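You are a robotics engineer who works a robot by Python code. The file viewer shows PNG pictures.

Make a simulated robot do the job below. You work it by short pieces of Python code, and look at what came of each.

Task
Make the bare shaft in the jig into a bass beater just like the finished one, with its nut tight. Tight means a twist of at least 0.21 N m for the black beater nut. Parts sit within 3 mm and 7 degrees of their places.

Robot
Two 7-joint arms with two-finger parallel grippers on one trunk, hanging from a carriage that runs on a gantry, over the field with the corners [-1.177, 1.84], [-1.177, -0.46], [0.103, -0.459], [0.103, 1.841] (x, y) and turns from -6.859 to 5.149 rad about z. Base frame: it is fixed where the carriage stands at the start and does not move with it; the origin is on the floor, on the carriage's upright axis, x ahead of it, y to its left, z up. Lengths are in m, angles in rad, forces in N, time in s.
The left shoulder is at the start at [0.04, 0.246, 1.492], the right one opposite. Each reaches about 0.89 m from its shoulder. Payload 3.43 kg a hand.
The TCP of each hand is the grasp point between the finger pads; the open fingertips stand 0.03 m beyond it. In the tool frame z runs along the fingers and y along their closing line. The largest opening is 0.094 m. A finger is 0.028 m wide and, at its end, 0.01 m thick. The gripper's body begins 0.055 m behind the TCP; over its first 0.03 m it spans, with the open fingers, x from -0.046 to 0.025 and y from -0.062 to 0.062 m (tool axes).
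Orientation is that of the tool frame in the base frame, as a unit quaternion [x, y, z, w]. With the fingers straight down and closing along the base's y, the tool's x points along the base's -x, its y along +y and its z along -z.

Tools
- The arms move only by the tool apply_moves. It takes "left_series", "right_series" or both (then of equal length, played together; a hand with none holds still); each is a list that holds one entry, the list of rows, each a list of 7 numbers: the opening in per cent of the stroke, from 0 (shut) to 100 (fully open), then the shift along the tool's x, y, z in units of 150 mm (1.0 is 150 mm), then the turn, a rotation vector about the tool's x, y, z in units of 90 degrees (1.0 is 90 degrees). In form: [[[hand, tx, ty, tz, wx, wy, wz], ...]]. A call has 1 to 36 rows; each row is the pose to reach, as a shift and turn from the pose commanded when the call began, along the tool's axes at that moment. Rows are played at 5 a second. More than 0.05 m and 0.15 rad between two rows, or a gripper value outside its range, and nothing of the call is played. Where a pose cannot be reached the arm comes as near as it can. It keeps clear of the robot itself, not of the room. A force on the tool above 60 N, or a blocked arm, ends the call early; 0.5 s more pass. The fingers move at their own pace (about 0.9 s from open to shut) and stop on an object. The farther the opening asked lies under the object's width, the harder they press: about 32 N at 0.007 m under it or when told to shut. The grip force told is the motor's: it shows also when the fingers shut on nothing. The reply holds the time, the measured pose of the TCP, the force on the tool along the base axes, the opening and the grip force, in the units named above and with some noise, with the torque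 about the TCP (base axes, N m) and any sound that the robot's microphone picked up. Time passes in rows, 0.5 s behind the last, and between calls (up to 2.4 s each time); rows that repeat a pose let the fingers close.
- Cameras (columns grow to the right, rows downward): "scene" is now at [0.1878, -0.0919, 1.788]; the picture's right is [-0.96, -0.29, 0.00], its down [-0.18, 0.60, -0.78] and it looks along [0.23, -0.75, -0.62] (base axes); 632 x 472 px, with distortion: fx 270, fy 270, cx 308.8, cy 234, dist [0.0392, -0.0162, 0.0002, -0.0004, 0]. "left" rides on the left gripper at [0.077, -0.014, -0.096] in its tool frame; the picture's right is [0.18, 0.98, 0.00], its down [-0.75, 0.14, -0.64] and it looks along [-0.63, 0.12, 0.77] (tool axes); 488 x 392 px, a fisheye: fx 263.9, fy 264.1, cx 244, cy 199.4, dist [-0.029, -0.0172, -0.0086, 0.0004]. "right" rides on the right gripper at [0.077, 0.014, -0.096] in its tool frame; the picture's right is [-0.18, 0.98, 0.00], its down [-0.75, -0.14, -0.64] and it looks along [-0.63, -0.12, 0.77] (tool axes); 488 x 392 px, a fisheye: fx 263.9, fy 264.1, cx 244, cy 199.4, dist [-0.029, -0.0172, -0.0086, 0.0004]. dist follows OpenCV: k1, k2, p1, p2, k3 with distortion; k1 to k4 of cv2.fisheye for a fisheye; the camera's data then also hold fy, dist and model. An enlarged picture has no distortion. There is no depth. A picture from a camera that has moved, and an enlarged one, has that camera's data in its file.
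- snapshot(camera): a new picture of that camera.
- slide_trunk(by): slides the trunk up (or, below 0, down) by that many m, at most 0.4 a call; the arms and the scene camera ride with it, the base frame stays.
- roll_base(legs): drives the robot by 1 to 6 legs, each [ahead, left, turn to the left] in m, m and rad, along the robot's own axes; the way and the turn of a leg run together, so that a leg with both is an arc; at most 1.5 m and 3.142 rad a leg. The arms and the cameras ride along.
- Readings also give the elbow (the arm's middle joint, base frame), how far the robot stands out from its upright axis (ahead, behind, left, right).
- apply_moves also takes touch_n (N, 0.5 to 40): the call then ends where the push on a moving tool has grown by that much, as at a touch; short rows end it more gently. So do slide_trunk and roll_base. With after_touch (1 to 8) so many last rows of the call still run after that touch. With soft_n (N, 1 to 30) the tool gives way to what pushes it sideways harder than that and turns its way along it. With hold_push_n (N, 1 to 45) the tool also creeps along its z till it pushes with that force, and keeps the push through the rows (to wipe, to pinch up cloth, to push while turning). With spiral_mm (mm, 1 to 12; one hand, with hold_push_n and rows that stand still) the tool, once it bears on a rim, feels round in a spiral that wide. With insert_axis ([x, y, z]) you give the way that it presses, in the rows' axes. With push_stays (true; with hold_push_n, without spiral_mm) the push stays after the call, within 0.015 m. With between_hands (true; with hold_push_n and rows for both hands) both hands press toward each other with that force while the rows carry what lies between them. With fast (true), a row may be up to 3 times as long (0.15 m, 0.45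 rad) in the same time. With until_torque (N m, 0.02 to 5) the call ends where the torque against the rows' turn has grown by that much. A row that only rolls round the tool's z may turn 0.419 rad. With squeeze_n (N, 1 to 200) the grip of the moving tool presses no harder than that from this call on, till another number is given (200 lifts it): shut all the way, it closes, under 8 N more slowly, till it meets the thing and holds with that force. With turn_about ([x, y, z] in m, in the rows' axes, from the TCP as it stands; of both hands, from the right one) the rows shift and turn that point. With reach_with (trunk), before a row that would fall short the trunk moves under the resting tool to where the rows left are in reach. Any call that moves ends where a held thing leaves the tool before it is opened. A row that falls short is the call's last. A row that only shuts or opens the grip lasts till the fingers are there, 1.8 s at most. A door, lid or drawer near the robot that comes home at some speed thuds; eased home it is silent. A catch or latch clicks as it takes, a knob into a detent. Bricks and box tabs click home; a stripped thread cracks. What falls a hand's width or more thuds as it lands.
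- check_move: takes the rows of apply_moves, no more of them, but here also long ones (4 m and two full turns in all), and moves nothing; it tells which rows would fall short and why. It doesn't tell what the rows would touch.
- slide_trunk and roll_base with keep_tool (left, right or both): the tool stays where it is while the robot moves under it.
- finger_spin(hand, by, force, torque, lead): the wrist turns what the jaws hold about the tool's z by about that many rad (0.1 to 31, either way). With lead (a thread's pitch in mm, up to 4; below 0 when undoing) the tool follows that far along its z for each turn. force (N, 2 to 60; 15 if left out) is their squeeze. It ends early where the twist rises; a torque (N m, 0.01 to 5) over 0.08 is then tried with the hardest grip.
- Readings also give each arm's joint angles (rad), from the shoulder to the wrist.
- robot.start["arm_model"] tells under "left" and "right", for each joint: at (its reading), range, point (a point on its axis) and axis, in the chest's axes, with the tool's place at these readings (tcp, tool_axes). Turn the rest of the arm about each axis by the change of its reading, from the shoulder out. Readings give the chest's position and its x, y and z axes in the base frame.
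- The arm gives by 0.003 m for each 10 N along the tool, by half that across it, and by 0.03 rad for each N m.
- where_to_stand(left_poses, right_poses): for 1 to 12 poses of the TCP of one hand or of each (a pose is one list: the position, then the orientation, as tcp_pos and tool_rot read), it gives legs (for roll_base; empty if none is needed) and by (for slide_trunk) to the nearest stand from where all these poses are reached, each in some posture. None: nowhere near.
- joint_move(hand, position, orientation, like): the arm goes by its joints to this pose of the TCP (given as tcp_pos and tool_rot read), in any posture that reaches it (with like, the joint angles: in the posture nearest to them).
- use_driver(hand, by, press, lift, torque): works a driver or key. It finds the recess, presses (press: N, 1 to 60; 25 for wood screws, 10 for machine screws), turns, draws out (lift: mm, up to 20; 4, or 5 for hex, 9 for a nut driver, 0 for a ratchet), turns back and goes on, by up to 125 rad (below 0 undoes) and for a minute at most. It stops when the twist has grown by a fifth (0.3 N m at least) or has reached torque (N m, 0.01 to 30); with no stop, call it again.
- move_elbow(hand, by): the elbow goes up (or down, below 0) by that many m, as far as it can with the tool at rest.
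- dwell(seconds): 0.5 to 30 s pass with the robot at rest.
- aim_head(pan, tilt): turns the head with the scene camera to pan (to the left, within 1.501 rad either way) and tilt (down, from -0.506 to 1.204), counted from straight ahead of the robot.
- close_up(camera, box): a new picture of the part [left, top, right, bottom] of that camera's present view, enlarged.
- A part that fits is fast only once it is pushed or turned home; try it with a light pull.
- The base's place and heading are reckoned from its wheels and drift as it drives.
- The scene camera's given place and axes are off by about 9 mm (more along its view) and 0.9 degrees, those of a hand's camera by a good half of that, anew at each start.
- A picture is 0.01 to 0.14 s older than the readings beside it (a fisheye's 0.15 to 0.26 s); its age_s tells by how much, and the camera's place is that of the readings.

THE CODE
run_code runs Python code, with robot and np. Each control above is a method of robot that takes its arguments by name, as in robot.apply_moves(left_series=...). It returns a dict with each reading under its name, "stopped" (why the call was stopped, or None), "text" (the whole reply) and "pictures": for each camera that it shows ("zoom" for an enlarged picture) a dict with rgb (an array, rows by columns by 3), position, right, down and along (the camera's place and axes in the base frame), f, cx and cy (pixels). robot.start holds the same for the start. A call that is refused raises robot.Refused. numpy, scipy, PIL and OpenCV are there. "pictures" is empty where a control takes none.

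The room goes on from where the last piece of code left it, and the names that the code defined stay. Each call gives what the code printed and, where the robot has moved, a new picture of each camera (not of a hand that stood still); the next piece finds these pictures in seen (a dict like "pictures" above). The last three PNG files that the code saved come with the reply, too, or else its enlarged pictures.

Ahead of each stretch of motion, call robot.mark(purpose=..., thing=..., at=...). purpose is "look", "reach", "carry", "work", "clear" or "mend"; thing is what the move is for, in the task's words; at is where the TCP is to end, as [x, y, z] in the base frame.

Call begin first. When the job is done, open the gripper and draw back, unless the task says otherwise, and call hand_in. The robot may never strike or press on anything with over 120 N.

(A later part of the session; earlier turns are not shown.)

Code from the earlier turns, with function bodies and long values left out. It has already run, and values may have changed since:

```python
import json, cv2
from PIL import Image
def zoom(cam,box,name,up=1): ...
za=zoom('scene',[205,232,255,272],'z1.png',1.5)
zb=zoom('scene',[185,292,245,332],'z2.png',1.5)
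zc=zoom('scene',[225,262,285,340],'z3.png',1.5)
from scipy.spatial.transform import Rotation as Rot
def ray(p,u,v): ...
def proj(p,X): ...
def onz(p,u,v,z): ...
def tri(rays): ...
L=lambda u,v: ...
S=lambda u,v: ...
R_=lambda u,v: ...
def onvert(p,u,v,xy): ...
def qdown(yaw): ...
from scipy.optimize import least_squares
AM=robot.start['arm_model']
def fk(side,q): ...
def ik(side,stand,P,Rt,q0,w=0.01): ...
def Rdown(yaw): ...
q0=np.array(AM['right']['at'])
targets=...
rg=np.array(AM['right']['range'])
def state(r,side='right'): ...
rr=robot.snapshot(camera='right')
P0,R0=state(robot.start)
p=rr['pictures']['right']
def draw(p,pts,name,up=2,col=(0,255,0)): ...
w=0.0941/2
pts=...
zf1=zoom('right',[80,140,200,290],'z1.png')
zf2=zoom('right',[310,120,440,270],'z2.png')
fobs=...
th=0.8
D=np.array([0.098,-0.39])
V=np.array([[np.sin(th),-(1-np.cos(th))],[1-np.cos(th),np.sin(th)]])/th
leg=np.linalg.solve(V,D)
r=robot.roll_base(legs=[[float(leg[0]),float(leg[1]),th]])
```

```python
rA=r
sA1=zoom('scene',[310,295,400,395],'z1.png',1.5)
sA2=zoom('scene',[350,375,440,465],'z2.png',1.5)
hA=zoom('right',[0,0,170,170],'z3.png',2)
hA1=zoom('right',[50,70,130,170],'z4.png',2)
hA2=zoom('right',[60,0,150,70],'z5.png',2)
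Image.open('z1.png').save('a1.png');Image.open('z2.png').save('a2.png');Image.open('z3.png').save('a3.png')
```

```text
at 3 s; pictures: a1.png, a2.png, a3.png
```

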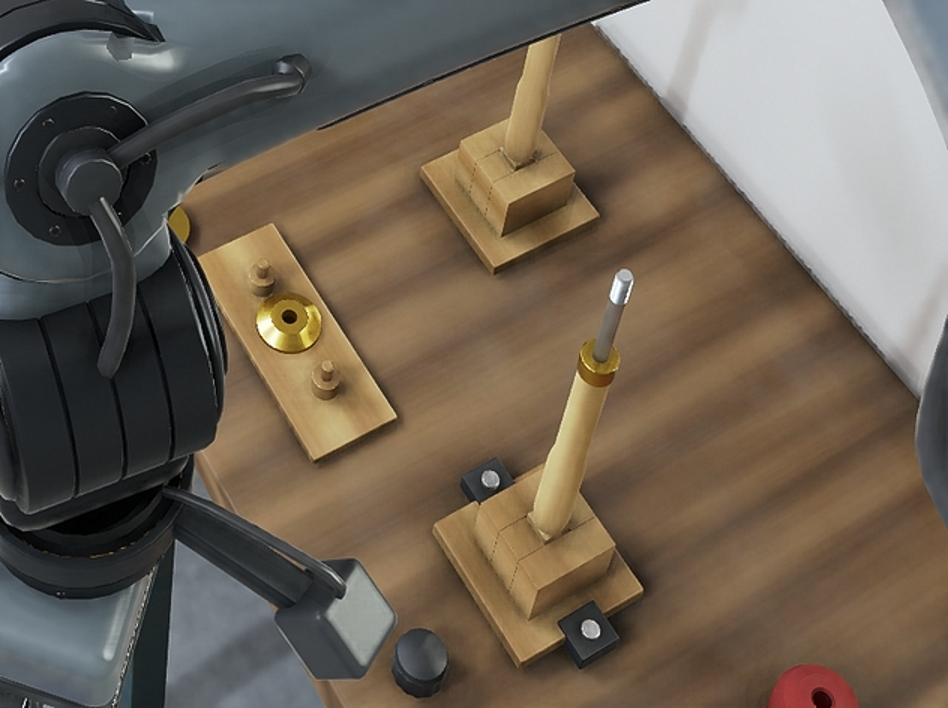

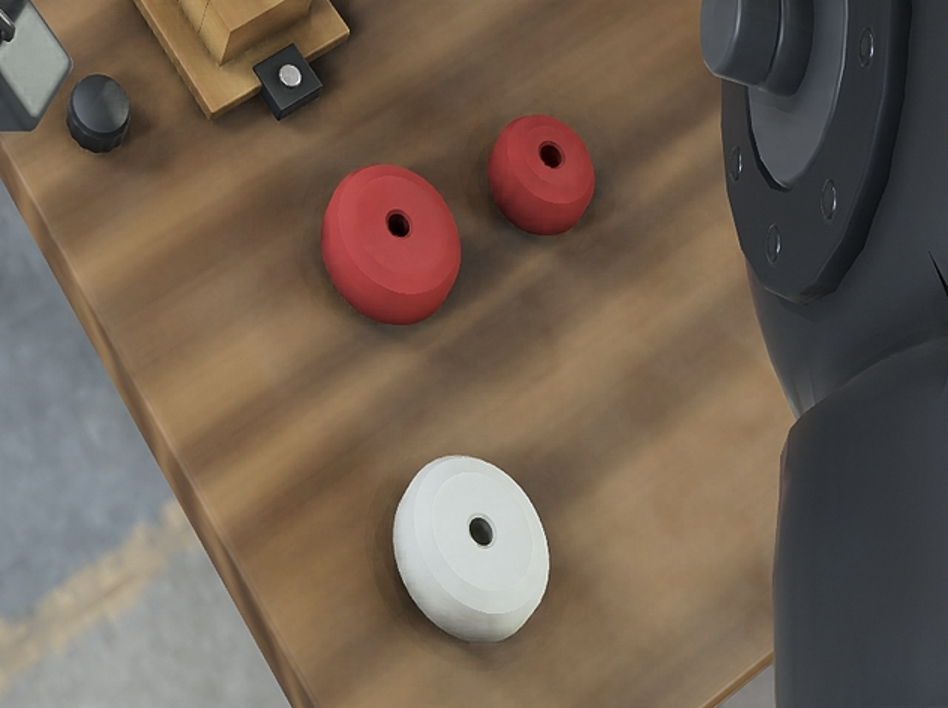

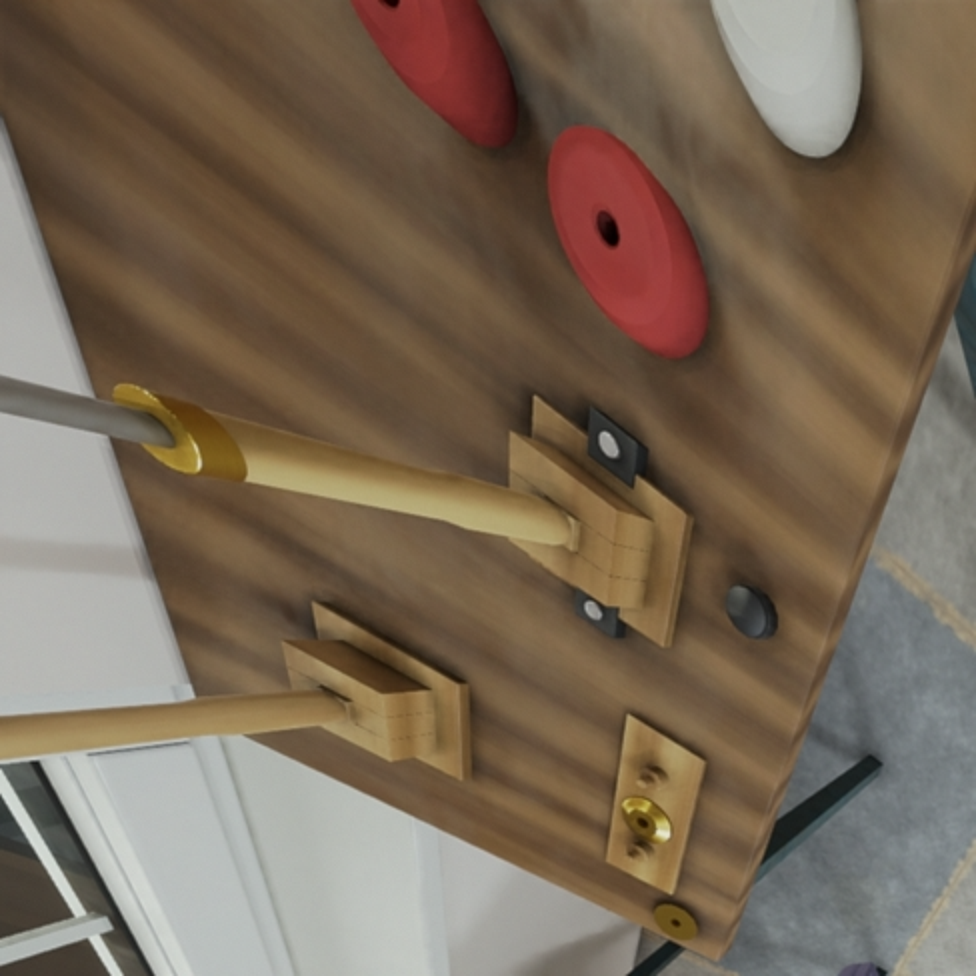

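```python
OBS=[]  # (name, picture, cam, stand, (u,v))
def add(p,cam,stand,up,**kw):
    for n,(u,v) in kw.items(): OBS.append((n,p,cam,stand,((u+.5)/up-.5,(v+.5)/up-.5)))
add(zb,'s',0,1.5,flat=(151,352),cone=(501,311),peg1=(398,256),peg2=(622,320),rk1=(368,207),rk2=(789,325),rk3=(692,484),rk4=(260,355))
add(zc,'s',0,1.5,pin=(434,72),boltf=(412,417),boltn=(572,461),nut=(444,583),collar=(451,178))
add(zf1,'h',0,2,big=(305,428),small=(109,436),white=(254,192),cone=(713,797))
add(sA1,'s',1,1.5,cone=(289,317),peg1=(261,265),peg2=(327,366),rk1=(274,223),rk2=(397,416),rk3=(315,458),pin=(624,275),boltf=(490,479),boltn=(591,628),nut=(420,654),collar=(601,355),big=(821,700))
add(sA2,'s',1,1.5,big=(398,224),small=(551,154),white=(481,530))
add(hA,'h',1,2,big=(608,229),boltn=(609,444),boltf=(593,609),nut=(745,608),cone=(642,823),flat=(676,921),rk1=(607,861),rk2=(628,714),rk3=(704,760),rk4=(672,893))
def corr(p,c,so=None):
    # apply mount error c (3 shift, 3 turn, in camera axes)
    M=np.stack([p['right'],p['down'],p['along']],1)
    U,_,Vt=np.linalg.svd(M);M=U@Vt
    pos=p['position']+M@c[:3];M2=M@Rot.from_rotvec(c[3:6]).as_matrix()
    if so is not None:
        Rz=Rot.from_euler('z',so[2]).as_matrix();pos=Rz@pos+np.array([so[0],so[1],0]);M2=Rz@M2
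    q=dict(p);q.update(position=pos,right=M2[:,0],down=M2[:,1],along=M2[:,2]);return q
PT={}
CAL=np.zeros(15)
def cp(p,cam='h',stand=1,cal=None):
    cal=CAL if cal is None else cal
    return corr(p,cal[:6] if cam=='h' else cal[6:12], cal[12:15] if stand==0 else None)
def BA(verbose=True,fs=0.0007):
    global CAL,PT
    names=sorted({o[0] for o in OBS if sum(o2[0]==o[0] for o2 in OBS)>1})
    obs=[o for o in OBS if o[0] in names]
    X0=[tri([ray(cp(o[1],o[2],o[3]),*o[4]) for o in obs if o[0]==n])[0] for n in names]
    def res(x):
        cal=x[:15];X=x[15:].reshape(-1,3);out=[];cache={}
        for n,p,cam,st,uv in obs:
            if id(p) not in cache: cache[id(p)]=cp(p,cam,st,cal)
            q=cache[id(p)];Xn=X[names.index(n)]
            d=np.linalg.norm(Xn-q['position'])
            e=(proj(q,Xn)[0]-uv)/q['f']*d
            out+=list(e/(0.0002+0.0012*d))
        for p,(P,R),t,uv in fobs:
            q=corr(p,cal[:6]);e=(proj(q,P+R@np.array(t))[0]-uv)/q['f']*0.15
            out+=list(e/fs)
        out+=list(cal[:3]/0.003)+list(cal[3:6]/0.006)+list(cal[6:9]/0.007)+list(cal[9:12]/0.01)+list(cal[12:15]/[0.006,0.006,0.01])
        return np.array(out)
    s=least_squares(res,np.r_[CAL,np.ravel(X0)],x_scale=0.001,loss='soft_l1',f_scale=2)
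    CAL=s.x[:15];PT=dict(zip(names,s.x[15:].reshape(-1,3)))
    cov=np.linalg.inv(s.jac.T@s.jac);sd=np.sqrt(np.diag(cov))
    if verbose:
        print('cal',CAL,'\nsd',sd[:15]);r=res(s.x)
        print('rms',np.sqrt(np.mean(r**2)),'fingers',r[2*len(obs):2*len(obs)+2*len(fobs)].round(1))
        for i,n in enumerate(names): print(n,PT[n],sd[15+3*i:18+3*i],[round(float(np.hypot(*r[2*j:2*j+2])),1) for j,o in enumerate(obs) if o[0]==n])
BA()
```

```text
cal [-0.0034 -0.0041  0.0043  0.0073  0.0003 -0.0031  0.0003  0.0091  0.0001  0.0016  0.0122 -0.009  -0.0023  0.0034 -0.0011] 
sd [0.0009 0.0007 0.001  0.0044 0.005  0.0045 0.0054 0.0063 0.0059 0.0048 0.0049 0.0045 0.0038 0.0039 0.0036]
rms 5.310737779764449 fingers [ 0.2 -0.8  0.8  1.1 -0.5 -0.6 -0.5  0.2]
big [ 0.4919 -0.7384  0.7575] [0.002  0.0032 0.0047] [0.6, 54.7, 1.2, 0.6]
boltf [ 0.6535 -0.7426  0.7368] [0.0041 0.0059 0.0101] [0.3, 0.0, 0.1]
boltn [ 0.568  -0.7455  0.7313] [0.0024 0.0046 0.0078] [0.2, 0.2, 0.1]
collar [ 0.6139 -0.7505  0.9199] [0.0044 0.0064 0.0098] [0.4, 0.3]
cone [ 0.7891 -0.6977  0.7311] [0.0041 0.0041 0.0062] [0.1, 0.4, 0.9, 0.5]
flat [ 0.8844 -0.6622  0.7169] [0.007  0.0041 0.0086] [0.9, 0.3]
nut [ 0.5924 -0.6562  0.7478] [0.003  0.0041 0.0105] [0.8, 1.3, 0.5]
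peg1 [ 0.8106 -0.6891  0.759 ] [0.007  0.0059 0.012 ] [0.1, 0.1]
peg2 [ 0.7432 -0.6929  0.7515] [0.0059 0.0057 0.0118] [0.0, 0.0]
pin [ 0.6121 -0.7476  0.9925] [0.0045 0.0064 0.009 ] [0.7, 0.5]
rk1 [ 0.8504 -0.7229  0.7228] [0.0058 0.0044 0.0079] [0.4, 0.7, 0.2]
rk2 [ 0.7117 -0.7219  0.7246] [0.0054 0.0057 0.0109] [0.4, 0.2, 0.2]
rk3 [ 0.7158 -0.6713  0.7156] [0.0052 0.0044 0.0104] [0.2, 0.2, 0.1]
rk4 [ 0.854  -0.6708  0.7175] [0.0071 0.0043 0.0093] [0.6, 0.2]
small [ 0.4814 -0.8141  0.7594] [0.0024 0.0045 0.0055] [0.0, 0.0]
white [ 0.3916 -0.695   0.759 ] [0.0023 0.0035 0.0056] [0.3, 0.5]
at 3 s; pictures: none, as the robot has not moved
```

```python
OBS[:]=[o for o in OBS if not(o[0]=='big' and o[1] is sA1)]
BA(False)
def width(p,cam,st,up,a,b,X):
    q=cp(p,cam,st);o,d1=ray(q,a[0]/up,a[1]/up);o,d2=ray(q,b[0]/up,b[1]/up)
    return np.arccos(d1@d2)*np.linalg.norm(X-o)
fb=onz(cp(sA1,'s'),519/1.5,157/1.5,0.77);print(fb)
ft=onvert(cp(za,'s',0),363/1.5,155/1.5,fb);print('fin top',ft)
Xh=np.r_[fb[:2],ft[2]-0.045]
def silwidth(p,cam,st,mask,X):
    # width of a round thing across the vertical plane through camera and X
    q=cp(p,cam,st);vs,us=np.nonzero(mask)
    d=((us-q['cx'])/q['f'])[:,None]*q['right']+((vs-q['cy'])/q['f'])[:,None]*q['down']+q['along']
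    az=np.arctan2(d[:,1],d[:,0]);v=X-q['position']
    return (az.max()-az.min())*np.hypot(*v[:2])
def redmask(p,u,v):
    a=p['rgb'].astype(int);m=((a[...,0]>1.9*a[...,1])&(a[...,0]>1.6*a[...,2])&(a[...,1]<1.35*a[...,2]+4)&(a[...,0]>50)).astype(np.uint8)
    m=cv2.morphologyEx(m,cv2.MORPH_OPEN,np.ones((3,3)))
    n,lab=cv2.connectedComponents(m);return lab==lab[int(v),int(u)]
print('finished',silwidth(za,'s',0,redmask(za,400/1.5,340/1.5),Xh))
print('big',silwidth(sA2,'s',1,redmask(sA2,390/1.5,280/1.5),PT['big']))
print('small',silwidth(sA2,'s',1,redmask(sA2,530/1.5,200/1.5),PT['small']))
print('washer flat',width(zb,'s',0,1.5,(82,345),(222,362),PT['flat']),'cone',width(sA1,'s',1,1.5,(256,325),(323,321),PT['cone']),'hole',width(zb,'s',0,1.5,(485,310),(517,313),PT['cone']))
print('fin washer',width(za,'s',0,1.5,(300,238),(457,222),Xh+[0,0,.02]),'nut',width(za,'s',0,1.5,(307,175),(422,158),ft))
print('pin',width(sA1,'s',1,1.5,(612,285),(633,290),PT['pin']),'collar',width(sA1,'s',1,1.5,(580,352),(621,360),PT['collar']),'nut',width(sA1,'s',1,1.5,(392,660),(448,660),PT['nut']))
print(PT)
```

```text
[ 0.7964 -0.8623  0.77  ]
fin top [ 0.7959 -0.8627  1.007 ]
finished 0.05505633770306276
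big 0.05652978186495817
small 0.04220716950503582
washer flat 0.03845674561132485 cone 0.03924360589622483 hole 0.008903309097991047
fin washer 0.03825244365207863 nut 0.027815065998977165
pin 0.00927899169313781 collar 0.019072231648181222 nut 0.02794738743285136
{'big': array([ 0.4919, -0.7384,  0.7576]), 'boltf': array([ 0.6554, -0.7456,  0.7323]), 'boltn': array([ 0.5687, -0.7473,  0.7289]), 'collar': array([ 0.6159, -0.7539,  0.9163]), 'cone': array([ 0.7899, -0.6984,  0.7304]), 'flat': array([ 0.8864, -0.6634,  0.7151]), 'nut': array([ 0.593 , -0.6571,  0.7462]), 'peg1': array([ 0.8133, -0.6913,  0.7552]), 'peg2': array([ 0.7456, -0.6954,  0.7475]), 'pin': array([ 0.6141, -0.7511,  0.9893]), 'rk1': array([ 0.8524, -0.7244,  0.7208]), 'rk2': array([ 0.7142, -0.7246,  0.72  ]), 'rk3': array([ 0.7177, -0.673 ,  0.7123]), 'rk4': array([ 0.856 , -0.672 ,  0.7155]), 'small': array([ 0.4823, -0.8164,  0.7576]), 'white': array([ 0.3922, -0.6972,  0.7567])}
at 3 s; pictures: none, as the robot has not moved
```

```python
from scipy.interpolate import PchipInterpolator
from scipy.spatial.transform import Slerp
LAST=rA; GRIP=100.
def plan(wps,R=None,grip=None,step=0.035,rstep=0.11,n=None,hold=0,gripwin=(0,1),rotwin=(0,1),P0=None):
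    P,Rc=state(LAST)
    if P0 is not None: P=np.array(P0)
    W=np.vstack([P]+[np.array(w_,float) for w_ in wps])
    s=np.r_[0,np.cumsum(np.maximum(np.linalg.norm(np.diff(W,axis=0),axis=1),1e-6))]
    f=PchipInterpolator(s/s[-1],W) if len(W)>2 else (lambda t:W[0]+np.outer(t,W[1]-W[0]))
    rv=np.zeros(3) if R is None else Rot.from_matrix(Rc.T@R).as_rotvec()
    if n is None: n=int(max(2,np.ceil(1.35*s[-1]/step),np.ceil(1.35*np.linalg.norm(rv)/rstep/(rotwin[1]-rotwin[0]))))
    t=np.arange(1,n+1)/n; e=t-0.35*np.sin(2*np.pi*t)/(2*np.pi)*1.0
    X=f(e); g=GRIP if grip is None else grip
    win=lambda x,w_:float(np.clip((x-w_[0])/(w_[1]-w_[0]),0,1))
    rows=[[float(GRIP+(g-GRIP)*win(e[i],gripwin))]+list(Rc.T@(X[i]-P)/0.15)+list(rv*win(e[i],rotwin)/(np.pi/2)) for i in range(n)]
    rows+= [rows[-1]]*hold
    return [[float(a) for a in r_] for r_ in rows]
def show(r):
    print('stopped',r['stopped'],'t',r['time_s'])
    for k in('right_tcp_pos','right_tool_rot','right_force','right_torque','right_gripper_width','right_finger_force','right_joint angles','right_elbow','chest position'): print(' ',k,r.get(k))
    known=('time_s','left_','right_','trunk','robot x','stands','chest','head')
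    for l in r['text'].split('\n'):
        if not l.startswith(known): print(' >',l)
def go(rows,**kw):
    global LAST,GRIP
    r=robot.apply_moves(right_series=[rows],**kw);LAST=r;GRIP=rows[-1][0];show(r);return r
rows=plan([[0.72,-0.58,0.95]],R=Rdown(0),grip=62)
print(len(rows),robot.check_move(right_series=[rows])['text'])
robot.mark(purpose='reach',thing='lower washer',at=[0.72,-0.58,0.95])
rB=go(rows)
```

```text
10 every row is in reach
stopped None t 5.7
  right_tcp_pos [0.7187, -0.5802, 0.95]
  right_tool_rot [-0.001, 1.0, -0.001, 0.0]
  right_force [0.3, 1.2, 0.8]
  right_torque [0.0, 0.02, 0.02]
  right_gripper_width 0.0576
  right_finger_force 0.1
  right_joint angles [-0.002, 1.267, -0.559, 1.422, -0.983, -0.225, 2.238]
  right_elbow [0.5465, -0.7388, 1.3786]
  chest position [0.0982, -0.3937, 1.4949]
 > right joints allow a turn about the tool's z of: [1.222, -5.411]
at 6 s; pictures: scene, right
```

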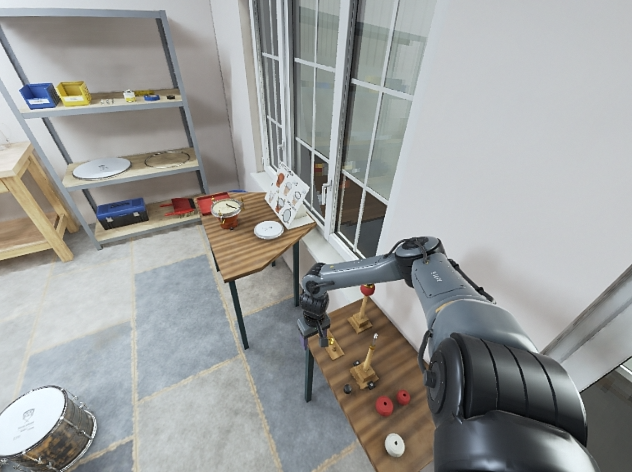

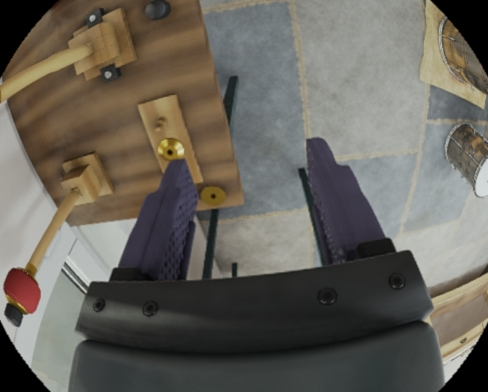

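```python
hB0=zoom('right',[0,255,70,335],'z1.png',2)
hB1=zoom('right',[130,90,250,220],'z2.png',2)
hB2=zoom('right',[70,0,180,90],'z3.png',2)
hB3=zoom('right',[290,125,370,205],'z4.png',2)
sB=zoom('scene',[320,275,400,345],'z5.png',1.5)
for i in (1,2,3): Image.open(f'z{i}.png').save(f'a{i}.png')
```

```text
at 6 s; pictures: a1.png, a2.png, a3.png
```

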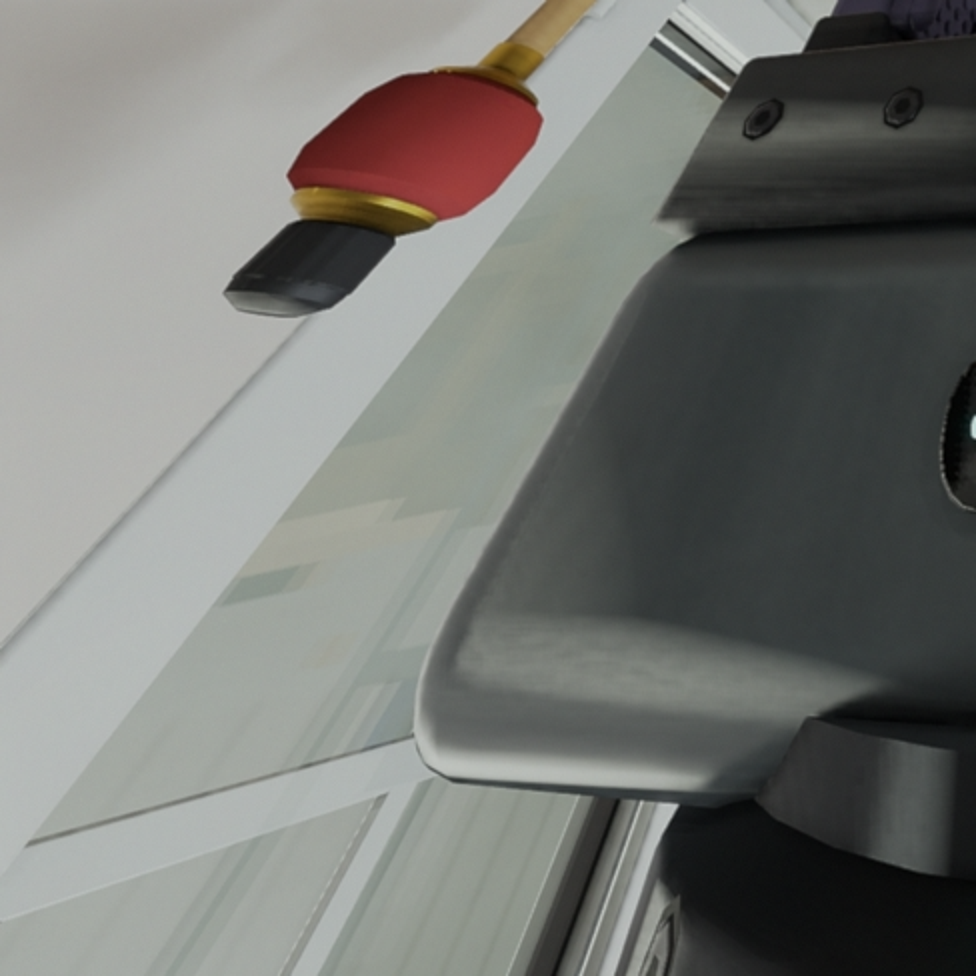

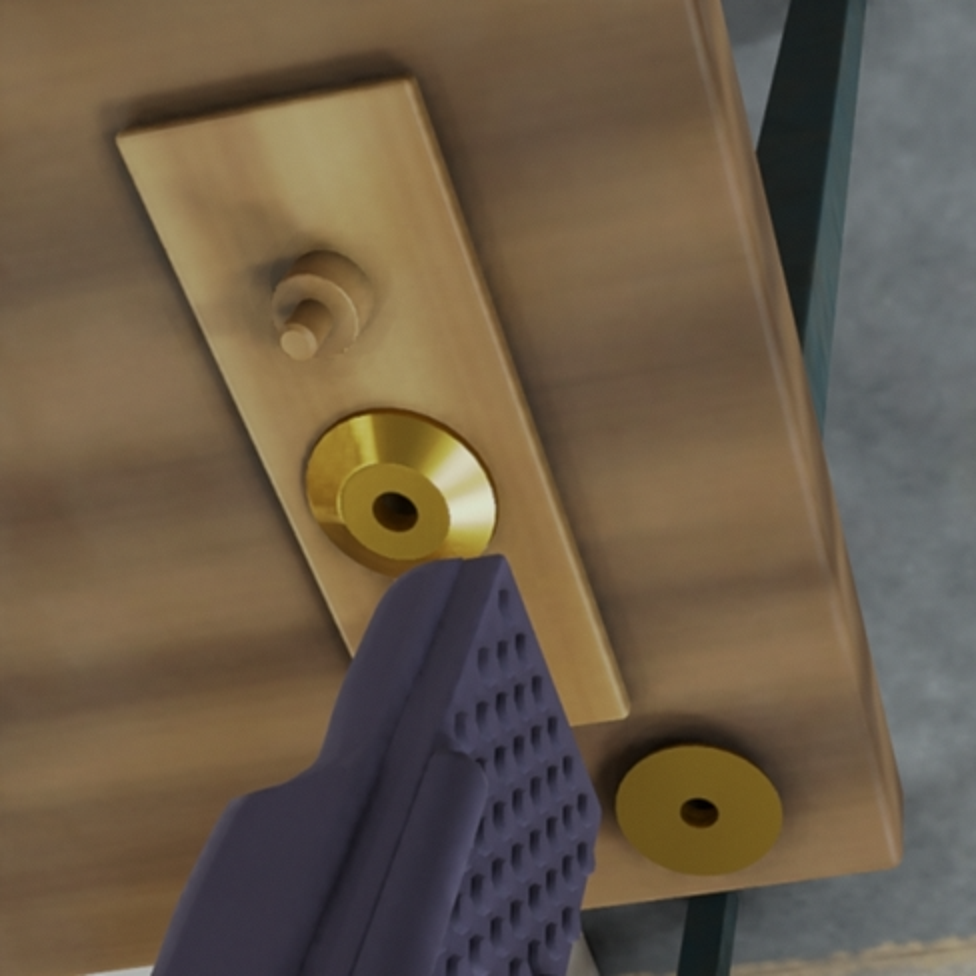

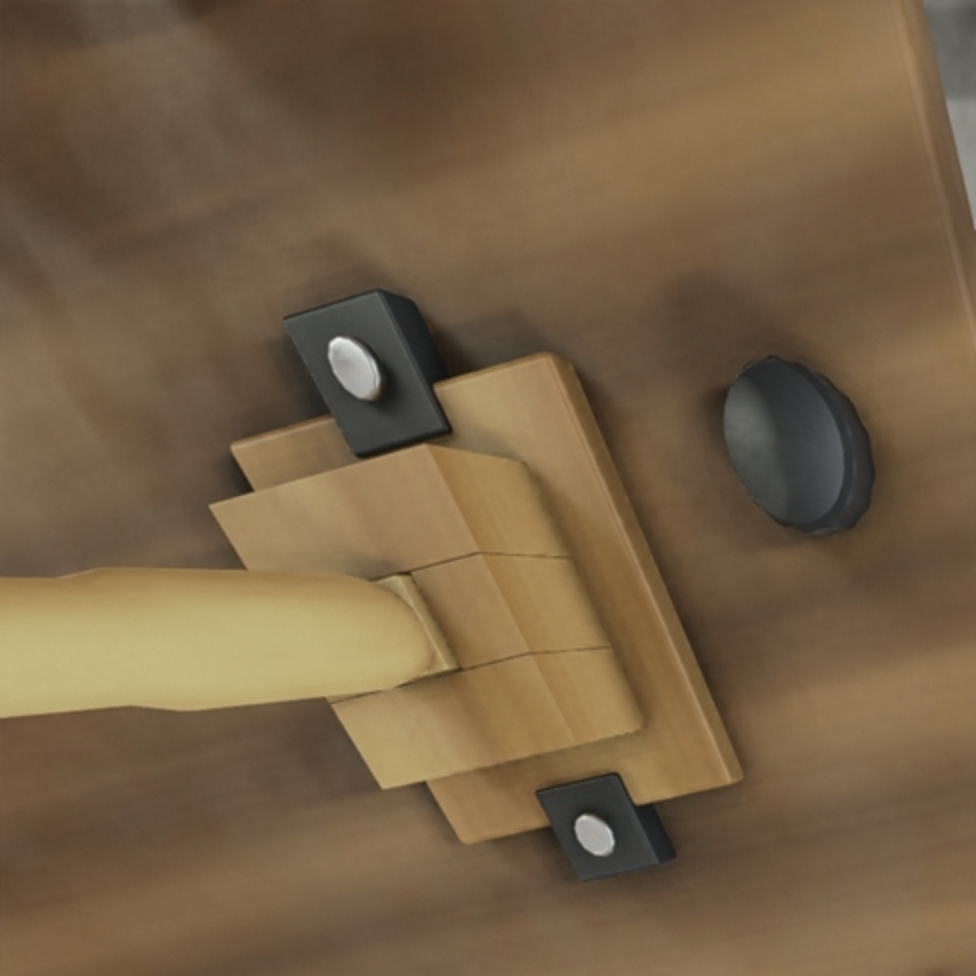

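```python
def vert_view(p,X,half=0.06,N=900,name='z1.png',cam='h',stand=1,gain=1.0,grid=True):
    # picture on the upright plane through X that faces the camera
    q=cp(p,cam,stand);v=X-q['position'];e=np.array([v[1],-v[0],0]);e/=np.linalg.norm(e)
    g=np.linspace(-half,half,N);A,B=np.meshgrid(g,-g)
    W=X+A[...,None]*e+B[...,None]*np.array([0,0,1.])
    uv=proj(q,W.reshape(-1,3)).reshape(N,N,2).astype(np.float32)
    im=cv2.remap(np.ascontiguousarray(p['rgb']),uv[...,0],uv[...,1],cv2.INTER_CUBIC)
    im=np.clip(im*gain,0,255).astype(np.uint8)
    if grid:
        for k in range(-int(half*100),int(half*100)+1):
            y=int(round((N-1)/2*(1-k*0.01/half)));cv2.line(im,(0,y),(25,y),(0,0,255),1);cv2.putText(im,f'{X[2]+k*.01:.3f}',(28,y+4),0,0.45,(0,0,255),1)
            cv2.line(im,(y,N-1),(y,N-(40 if k==0 else 20)),(0,0,255),1)
    Image.fromarray(im).save(name);return e
add(hB1,'h',1,2,cone=(395,511),flat=(699,813),peg2=(297,341),rk2=(118,137),rk3=(413,79),rk4=(629,713))
add(hB2,'h',1,2,boltn=(354,368),boltf=(594,834),nut=(782,440))
PB,RB=state(rB);wB=0.0576/2
fobs+=[(hB1,(PB,RB),[.014,-wB,.03],(503/2,554/2)),(hB1,(PB,RB),[-.014,-wB,.03],(600/2,815/2))]
BA()
hB5=zoom('right',[5,245,65,305],'z3.png',2)
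vert_view(hB5,np.array([0.797,-0.863,0.96]),gain=1.4)
Image.open('z4.png').save('a2.png');Image.open('z5.png').save('a3.png');Image.open('z1.png').save('a1.png')
```

```text
cal [-0.0019 -0.0042  0.0049  0.0076 -0.006  -0.0088  0.0034  0.0068 -0.0018  0.003   0.0098 -0.0102 -0.0007  0.0054 -0.0028] 
sd [0.0006 0.0005 0.001  0.003  0.0033 0.0026 0.0054 0.0056 0.0044 0.0045 0.0044 0.0044 0.0033 0.0037 0.0034]
rms 0.622306067233156 fingers [-0.8 -1.1 -0.1  0.9 -0.8 -0.3 -0.9  0.7  2.  -0.6  2.4  0.6]
big [ 0.4931 -0.7397  0.7586] [0.0007 0.0021 0.0037] [0.8, 0.9, 0.3]
boltf [ 0.6582 -0.7492  0.7304] [0.0006 0.0013 0.0029] [0.3, 0.4, 0.3, 0.5]
boltn [ 0.5702 -0.749   0.7304] [0.0006 0.0008 0.0022] [0.3, 0.2, 1.2, 1.4]
collar [ 0.6171 -0.7555  0.9173] [0.0039 0.0057 0.0092] [0.4, 0.3]
cone [ 0.7918 -0.7003  0.7309] [0.0022 0.0017 0.0046] [0.2, 0.6, 0.6, 0.9, 0.4]
flat [ 0.8863 -0.6635  0.7193] [0.0053 0.0024 0.0071] [0.6, 0.8, 0.8]
nut [ 0.5976 -0.6635  0.7344] [0.0005 0.0006 0.0024] [1.0, 1.6, 0.9, 0.2]
peg1 [ 0.8147 -0.6928  0.7565] [0.0062 0.0052 0.0113] [0.1, 0.1]
peg2 [ 0.7483 -0.6982  0.7467] [0.0033 0.0039 0.0088] [0.1, 0.4, 0.2]
pin [ 0.6152 -0.7526  0.9904] [0.0039 0.0058 0.0085] [0.7, 0.5]
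rk1 [ 0.8529 -0.7251  0.7241] [0.0048 0.0034 0.007 ] [0.2, 0.7, 0.2]
rk2 [ 0.7152 -0.7256  0.7225] [0.0012 0.0017 0.004 ] [0.5, 0.3, 0.3, 0.1]
rk3 [ 0.7155 -0.6711  0.7208] [0.0013 0.0013 0.0042] [0.4, 0.8, 0.9, 1.2]
rk4 [ 0.8541 -0.6712  0.7216] [0.0049 0.0026 0.0074] [0.5, 0.6, 0.7]
small [ 0.4835 -0.8179  0.7594] [0.0016 0.0032 0.0044] [0.1, 0.1]
white [ 0.3935 -0.6989  0.7572] [0.0016 0.0025 0.0044] [0.1, 0.1]
at 6 s; pictures: a2.png, a3.png, a1.png
```

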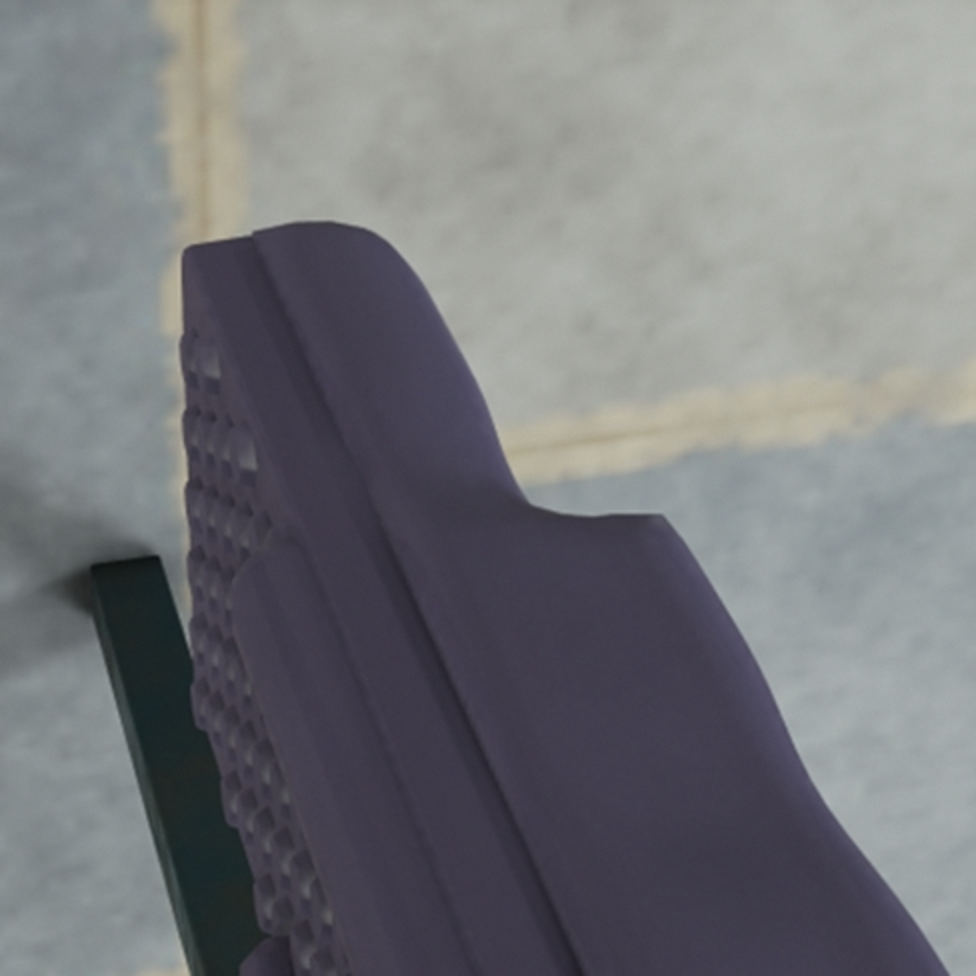

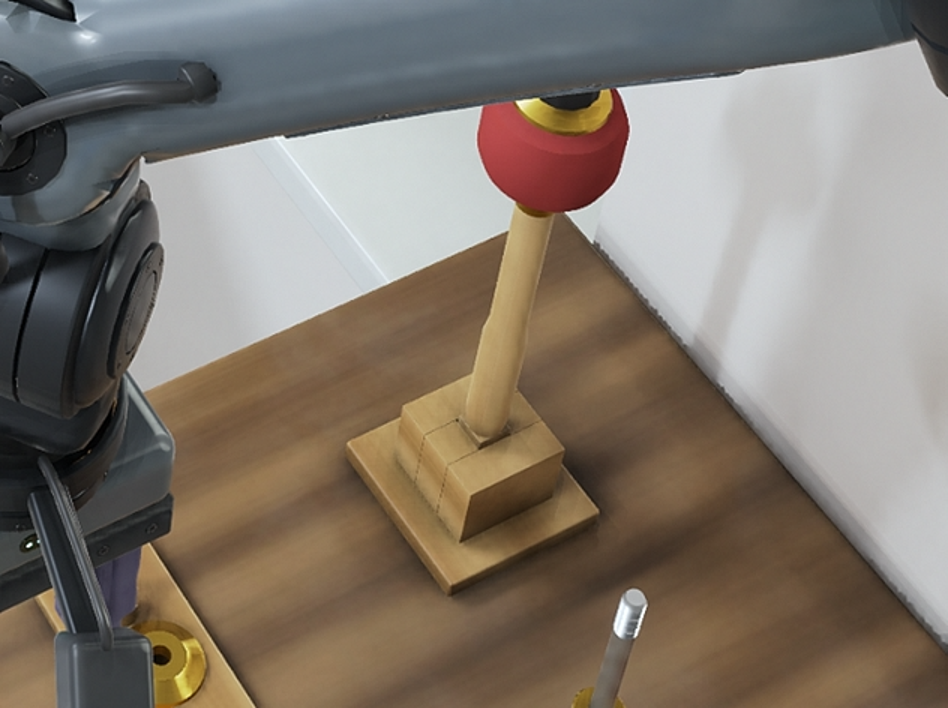

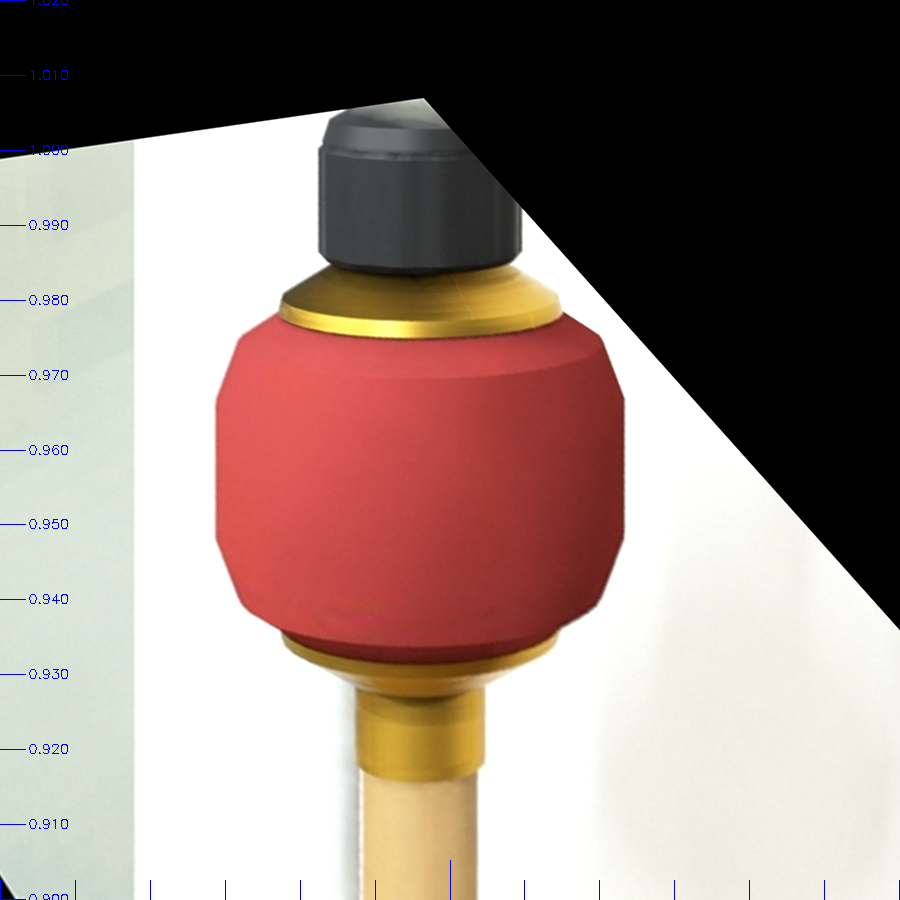

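```python
fobs+=[(hB3,(PB,RB),[.014,wB,.03],(184/2,249/2))]
def stand_of(r):
    c=r['chest position'];a=r['chest axes'][0];return [c[0],c[1],np.arctan2(a[1],a[0]),c[2]]
def sim(q,path):
    # least-motion IK along [(stand,P,R)]
    q=np.array(q,float);out=[]
    for st,P,Rt in path:
        x,y,h,z=st;Rb=Rot.from_euler('z',h).as_matrix();o=np.array([x,y,z]);Pc=Rb.T@(np.array(P)-o);Rc=Rb.T@Rt
        qp=q.copy()
        def f(q):
            p,R,_=fk('right',q);return np.r_[(p-Pc)*10,Rot.from_matrix(R@Rc.T).as_rotvec()*2,0.02*(q-qp)]
        q=least_squares(f,np.clip(q,rg[:,0]+1e-3,rg[:,1]-1e-3),bounds=(rg[:,0],rg[:,1])).x
        p,R,pts=fk('right',q);out.append((q.copy(),np.linalg.norm(p-Pc),pts@Rb.T+o))
    return out
def segd(a,b,X):
    t=np.clip((X-a)@(b-a)/((b-a)@(b-a)),0,1);return np.linalg.norm(a+t*(b-a)-X)
def clear(pts): 
    return [round(min(segd(pts[1],pts[3],X),segd(pts[3],pts[4],X),segd(pts[4],pts[5],X)),3) for X in (np.array([0.615,-0.752,0.995]),np.array([0.797,-0.865,1.005]))]
st=stand_of(rB)
for zc_ in (1.2,1.25):
    path=[([*st[:3],z],PB,Rdown(0)) for z in np.linspace(st[3],zc_,10)]
    s2=[*st[:3],zc_]
    path+=[(s2,PB+(np.array([0.886,-0.663,0.80])-PB)*t,Rdown(0)) for t in np.linspace(0,1,8)]+[(s2,[0.886,-0.663,0.747],Rdown(0))]
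    o=sim(rB['right_joint angles'],path)
    for i in (4,9,13,17,18): print(zc_,o[i][0].round(2),round(o[i][1],4),o[i][2][3].round(3),clear(o[i][2]))
```

```text
1.2 [-0.05  1.68 -0.55  1.77 -0.96 -0.01  2.54] 0.0 [ 0.564 -0.754  1.382] [np.float64(0.248), np.float64(0.325)]
1.2 [ 0.17  2.06 -0.59  1.97 -1.03  0.3   2.66] 0.0 [ 0.523 -0.751  1.346] [np.float64(0.248), np.float64(0.325)]
1.2 [-0.12  1.88 -0.42  1.61 -1.01  0.28  2.44] 0.0 [ 0.563 -0.738  1.286] [np.float64(0.236), np.float64(0.259)]
1.2 [-1.15  2.05 -0.07  1.05 -0.39  0.68  2.62] 0.0002 [ 0.625 -0.637  1.235] [np.float64(0.221), np.float64(0.221)]
1.2 [-1.15  2.   -0.08  1.16 -0.29  0.5   2.66] 0.0247 [ 0.621 -0.653  1.228] [np.float64(0.192), np.float64(0.21)]
1.25 [-0.08  1.6  -0.53  1.72 -0.97 -0.05  2.5 ] 0.0 [ 0.563 -0.755  1.38 ] [np.float64(0.248), np.float64(0.325)]
1.25 [ 0.1   1.97 -0.61  1.94 -0.97  0.2   2.65] 0.0 [ 0.54  -0.751  1.366] [np.float64(0.248), np.float64(0.325)]
1.25 [-0.16  1.69 -0.31  1.52 -1.1   0.14  2.34] 0.0 [ 0.567 -0.749  1.275] [np.float64(0.236), np.float64(0.259)]
1.25 [ 0.85  1.04 -0.58  0.22 -1.29 -0.39  1.32] 0.0002 [ 0.614 -0.624  1.147] [np.float64(0.183), np.float64(0.199)]
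1.25 [ 0.75  0.94  0.1   0.03 -0.9  -0.85  0.75] 0.0002 [ 0.609 -0.616  1.127] [np.float64(0.154), np.float64(0.169)]
at 6 s; pictures: none, as the robot has not moved
```

```python
robot.mark(purpose='reach',thing='lower washer',at=[0.719,-0.58,0.95])
r=robot.slide_trunk(by=-0.32,keep_tool='right');LAST=r;rC=r;show(r)
print(r['left_tcp_pos'],r['left_force'])
rows=plan([[0.84,-0.65,0.86],[0.885,-0.663,0.80]],R=Rdown(0),grip=62)
print(len(rows),robot.check_move(right_series=[rows])['text'])
```

```text
stopped None t 11.1
  right_tcp_pos [0.7187, -0.5802, 0.9501]
  right_tool_rot [-0.001, 1.0, -0.002, 0.001]
  right_force [0.3, 0.2, -0.2]
  right_torque [0.02, 0.02, 0.0]
  right_gripper_width 0.058
  right_finger_force 0.0
  right_joint angles [0.155, 2.138, -0.562, 1.986, -1.009, 0.367, 2.679]
  right_elbow [0.5137, -0.745, 1.3432]
  chest position [0.0985, -0.3945, 1.174]
[0.4287, -0.0687, 0.791] [-0.3, 0.0, -0.2]
10 every row is in reach
at 11 s; pictures: scene, left
```

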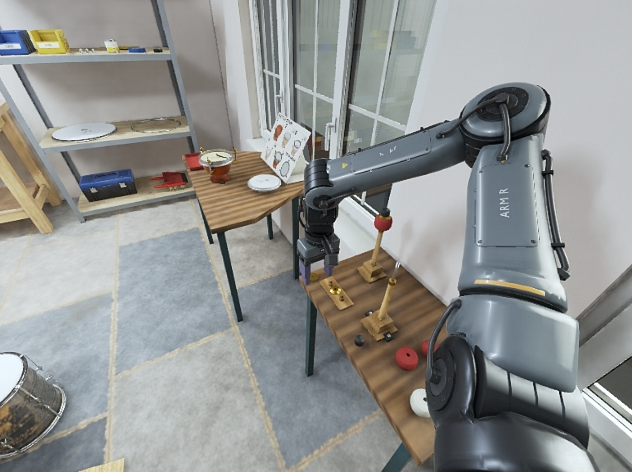

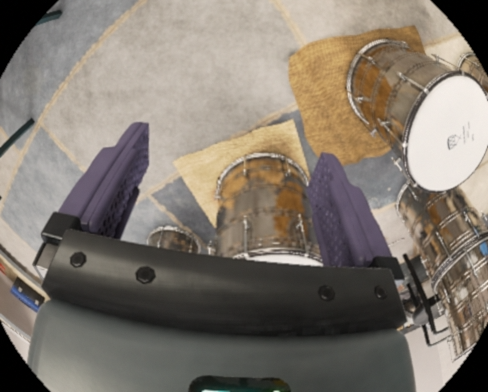

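```python
sC1=zoom('scene',[362,200,422,300],'a1.png',1.5)
sC2=zoom('scene',[335,295,435,375],'a2.png',1.5)
sC3=zoom('scene',[300,255,375,320],'z3.png',1.5)
robot.mark(purpose='reach',thing='lower washer',at=[0.885,-0.663,0.80])
rD=go(rows)
hD=zoom('right',[150,20,330,200],'a3.png',2)
```

```text
stopped None t 13.5
  right_tcp_pos [0.8856, -0.6617, 0.7981]
  right_tool_rot [-0.001, 1.0, 0.003, -0.001]
  right_force [0.8, -0.7, 0.2]
  right_torque [-0.02, -0.01, 0.04]
  right_gripper_width 0.058
  right_finger_force 0.0
  right_joint angles [-1.058, 1.974, 0.073, 1.051, -0.682, 0.628, 2.398]
  right_elbow [0.6181, -0.66, 1.2106]
  chest position [0.0983, -0.3945, 1.1736]
 > right joints allow a turn about the tool's z of: [0.698, -6.109]
at 13 s; pictures: scene, right, a2.png, z3.png, a3.png
```

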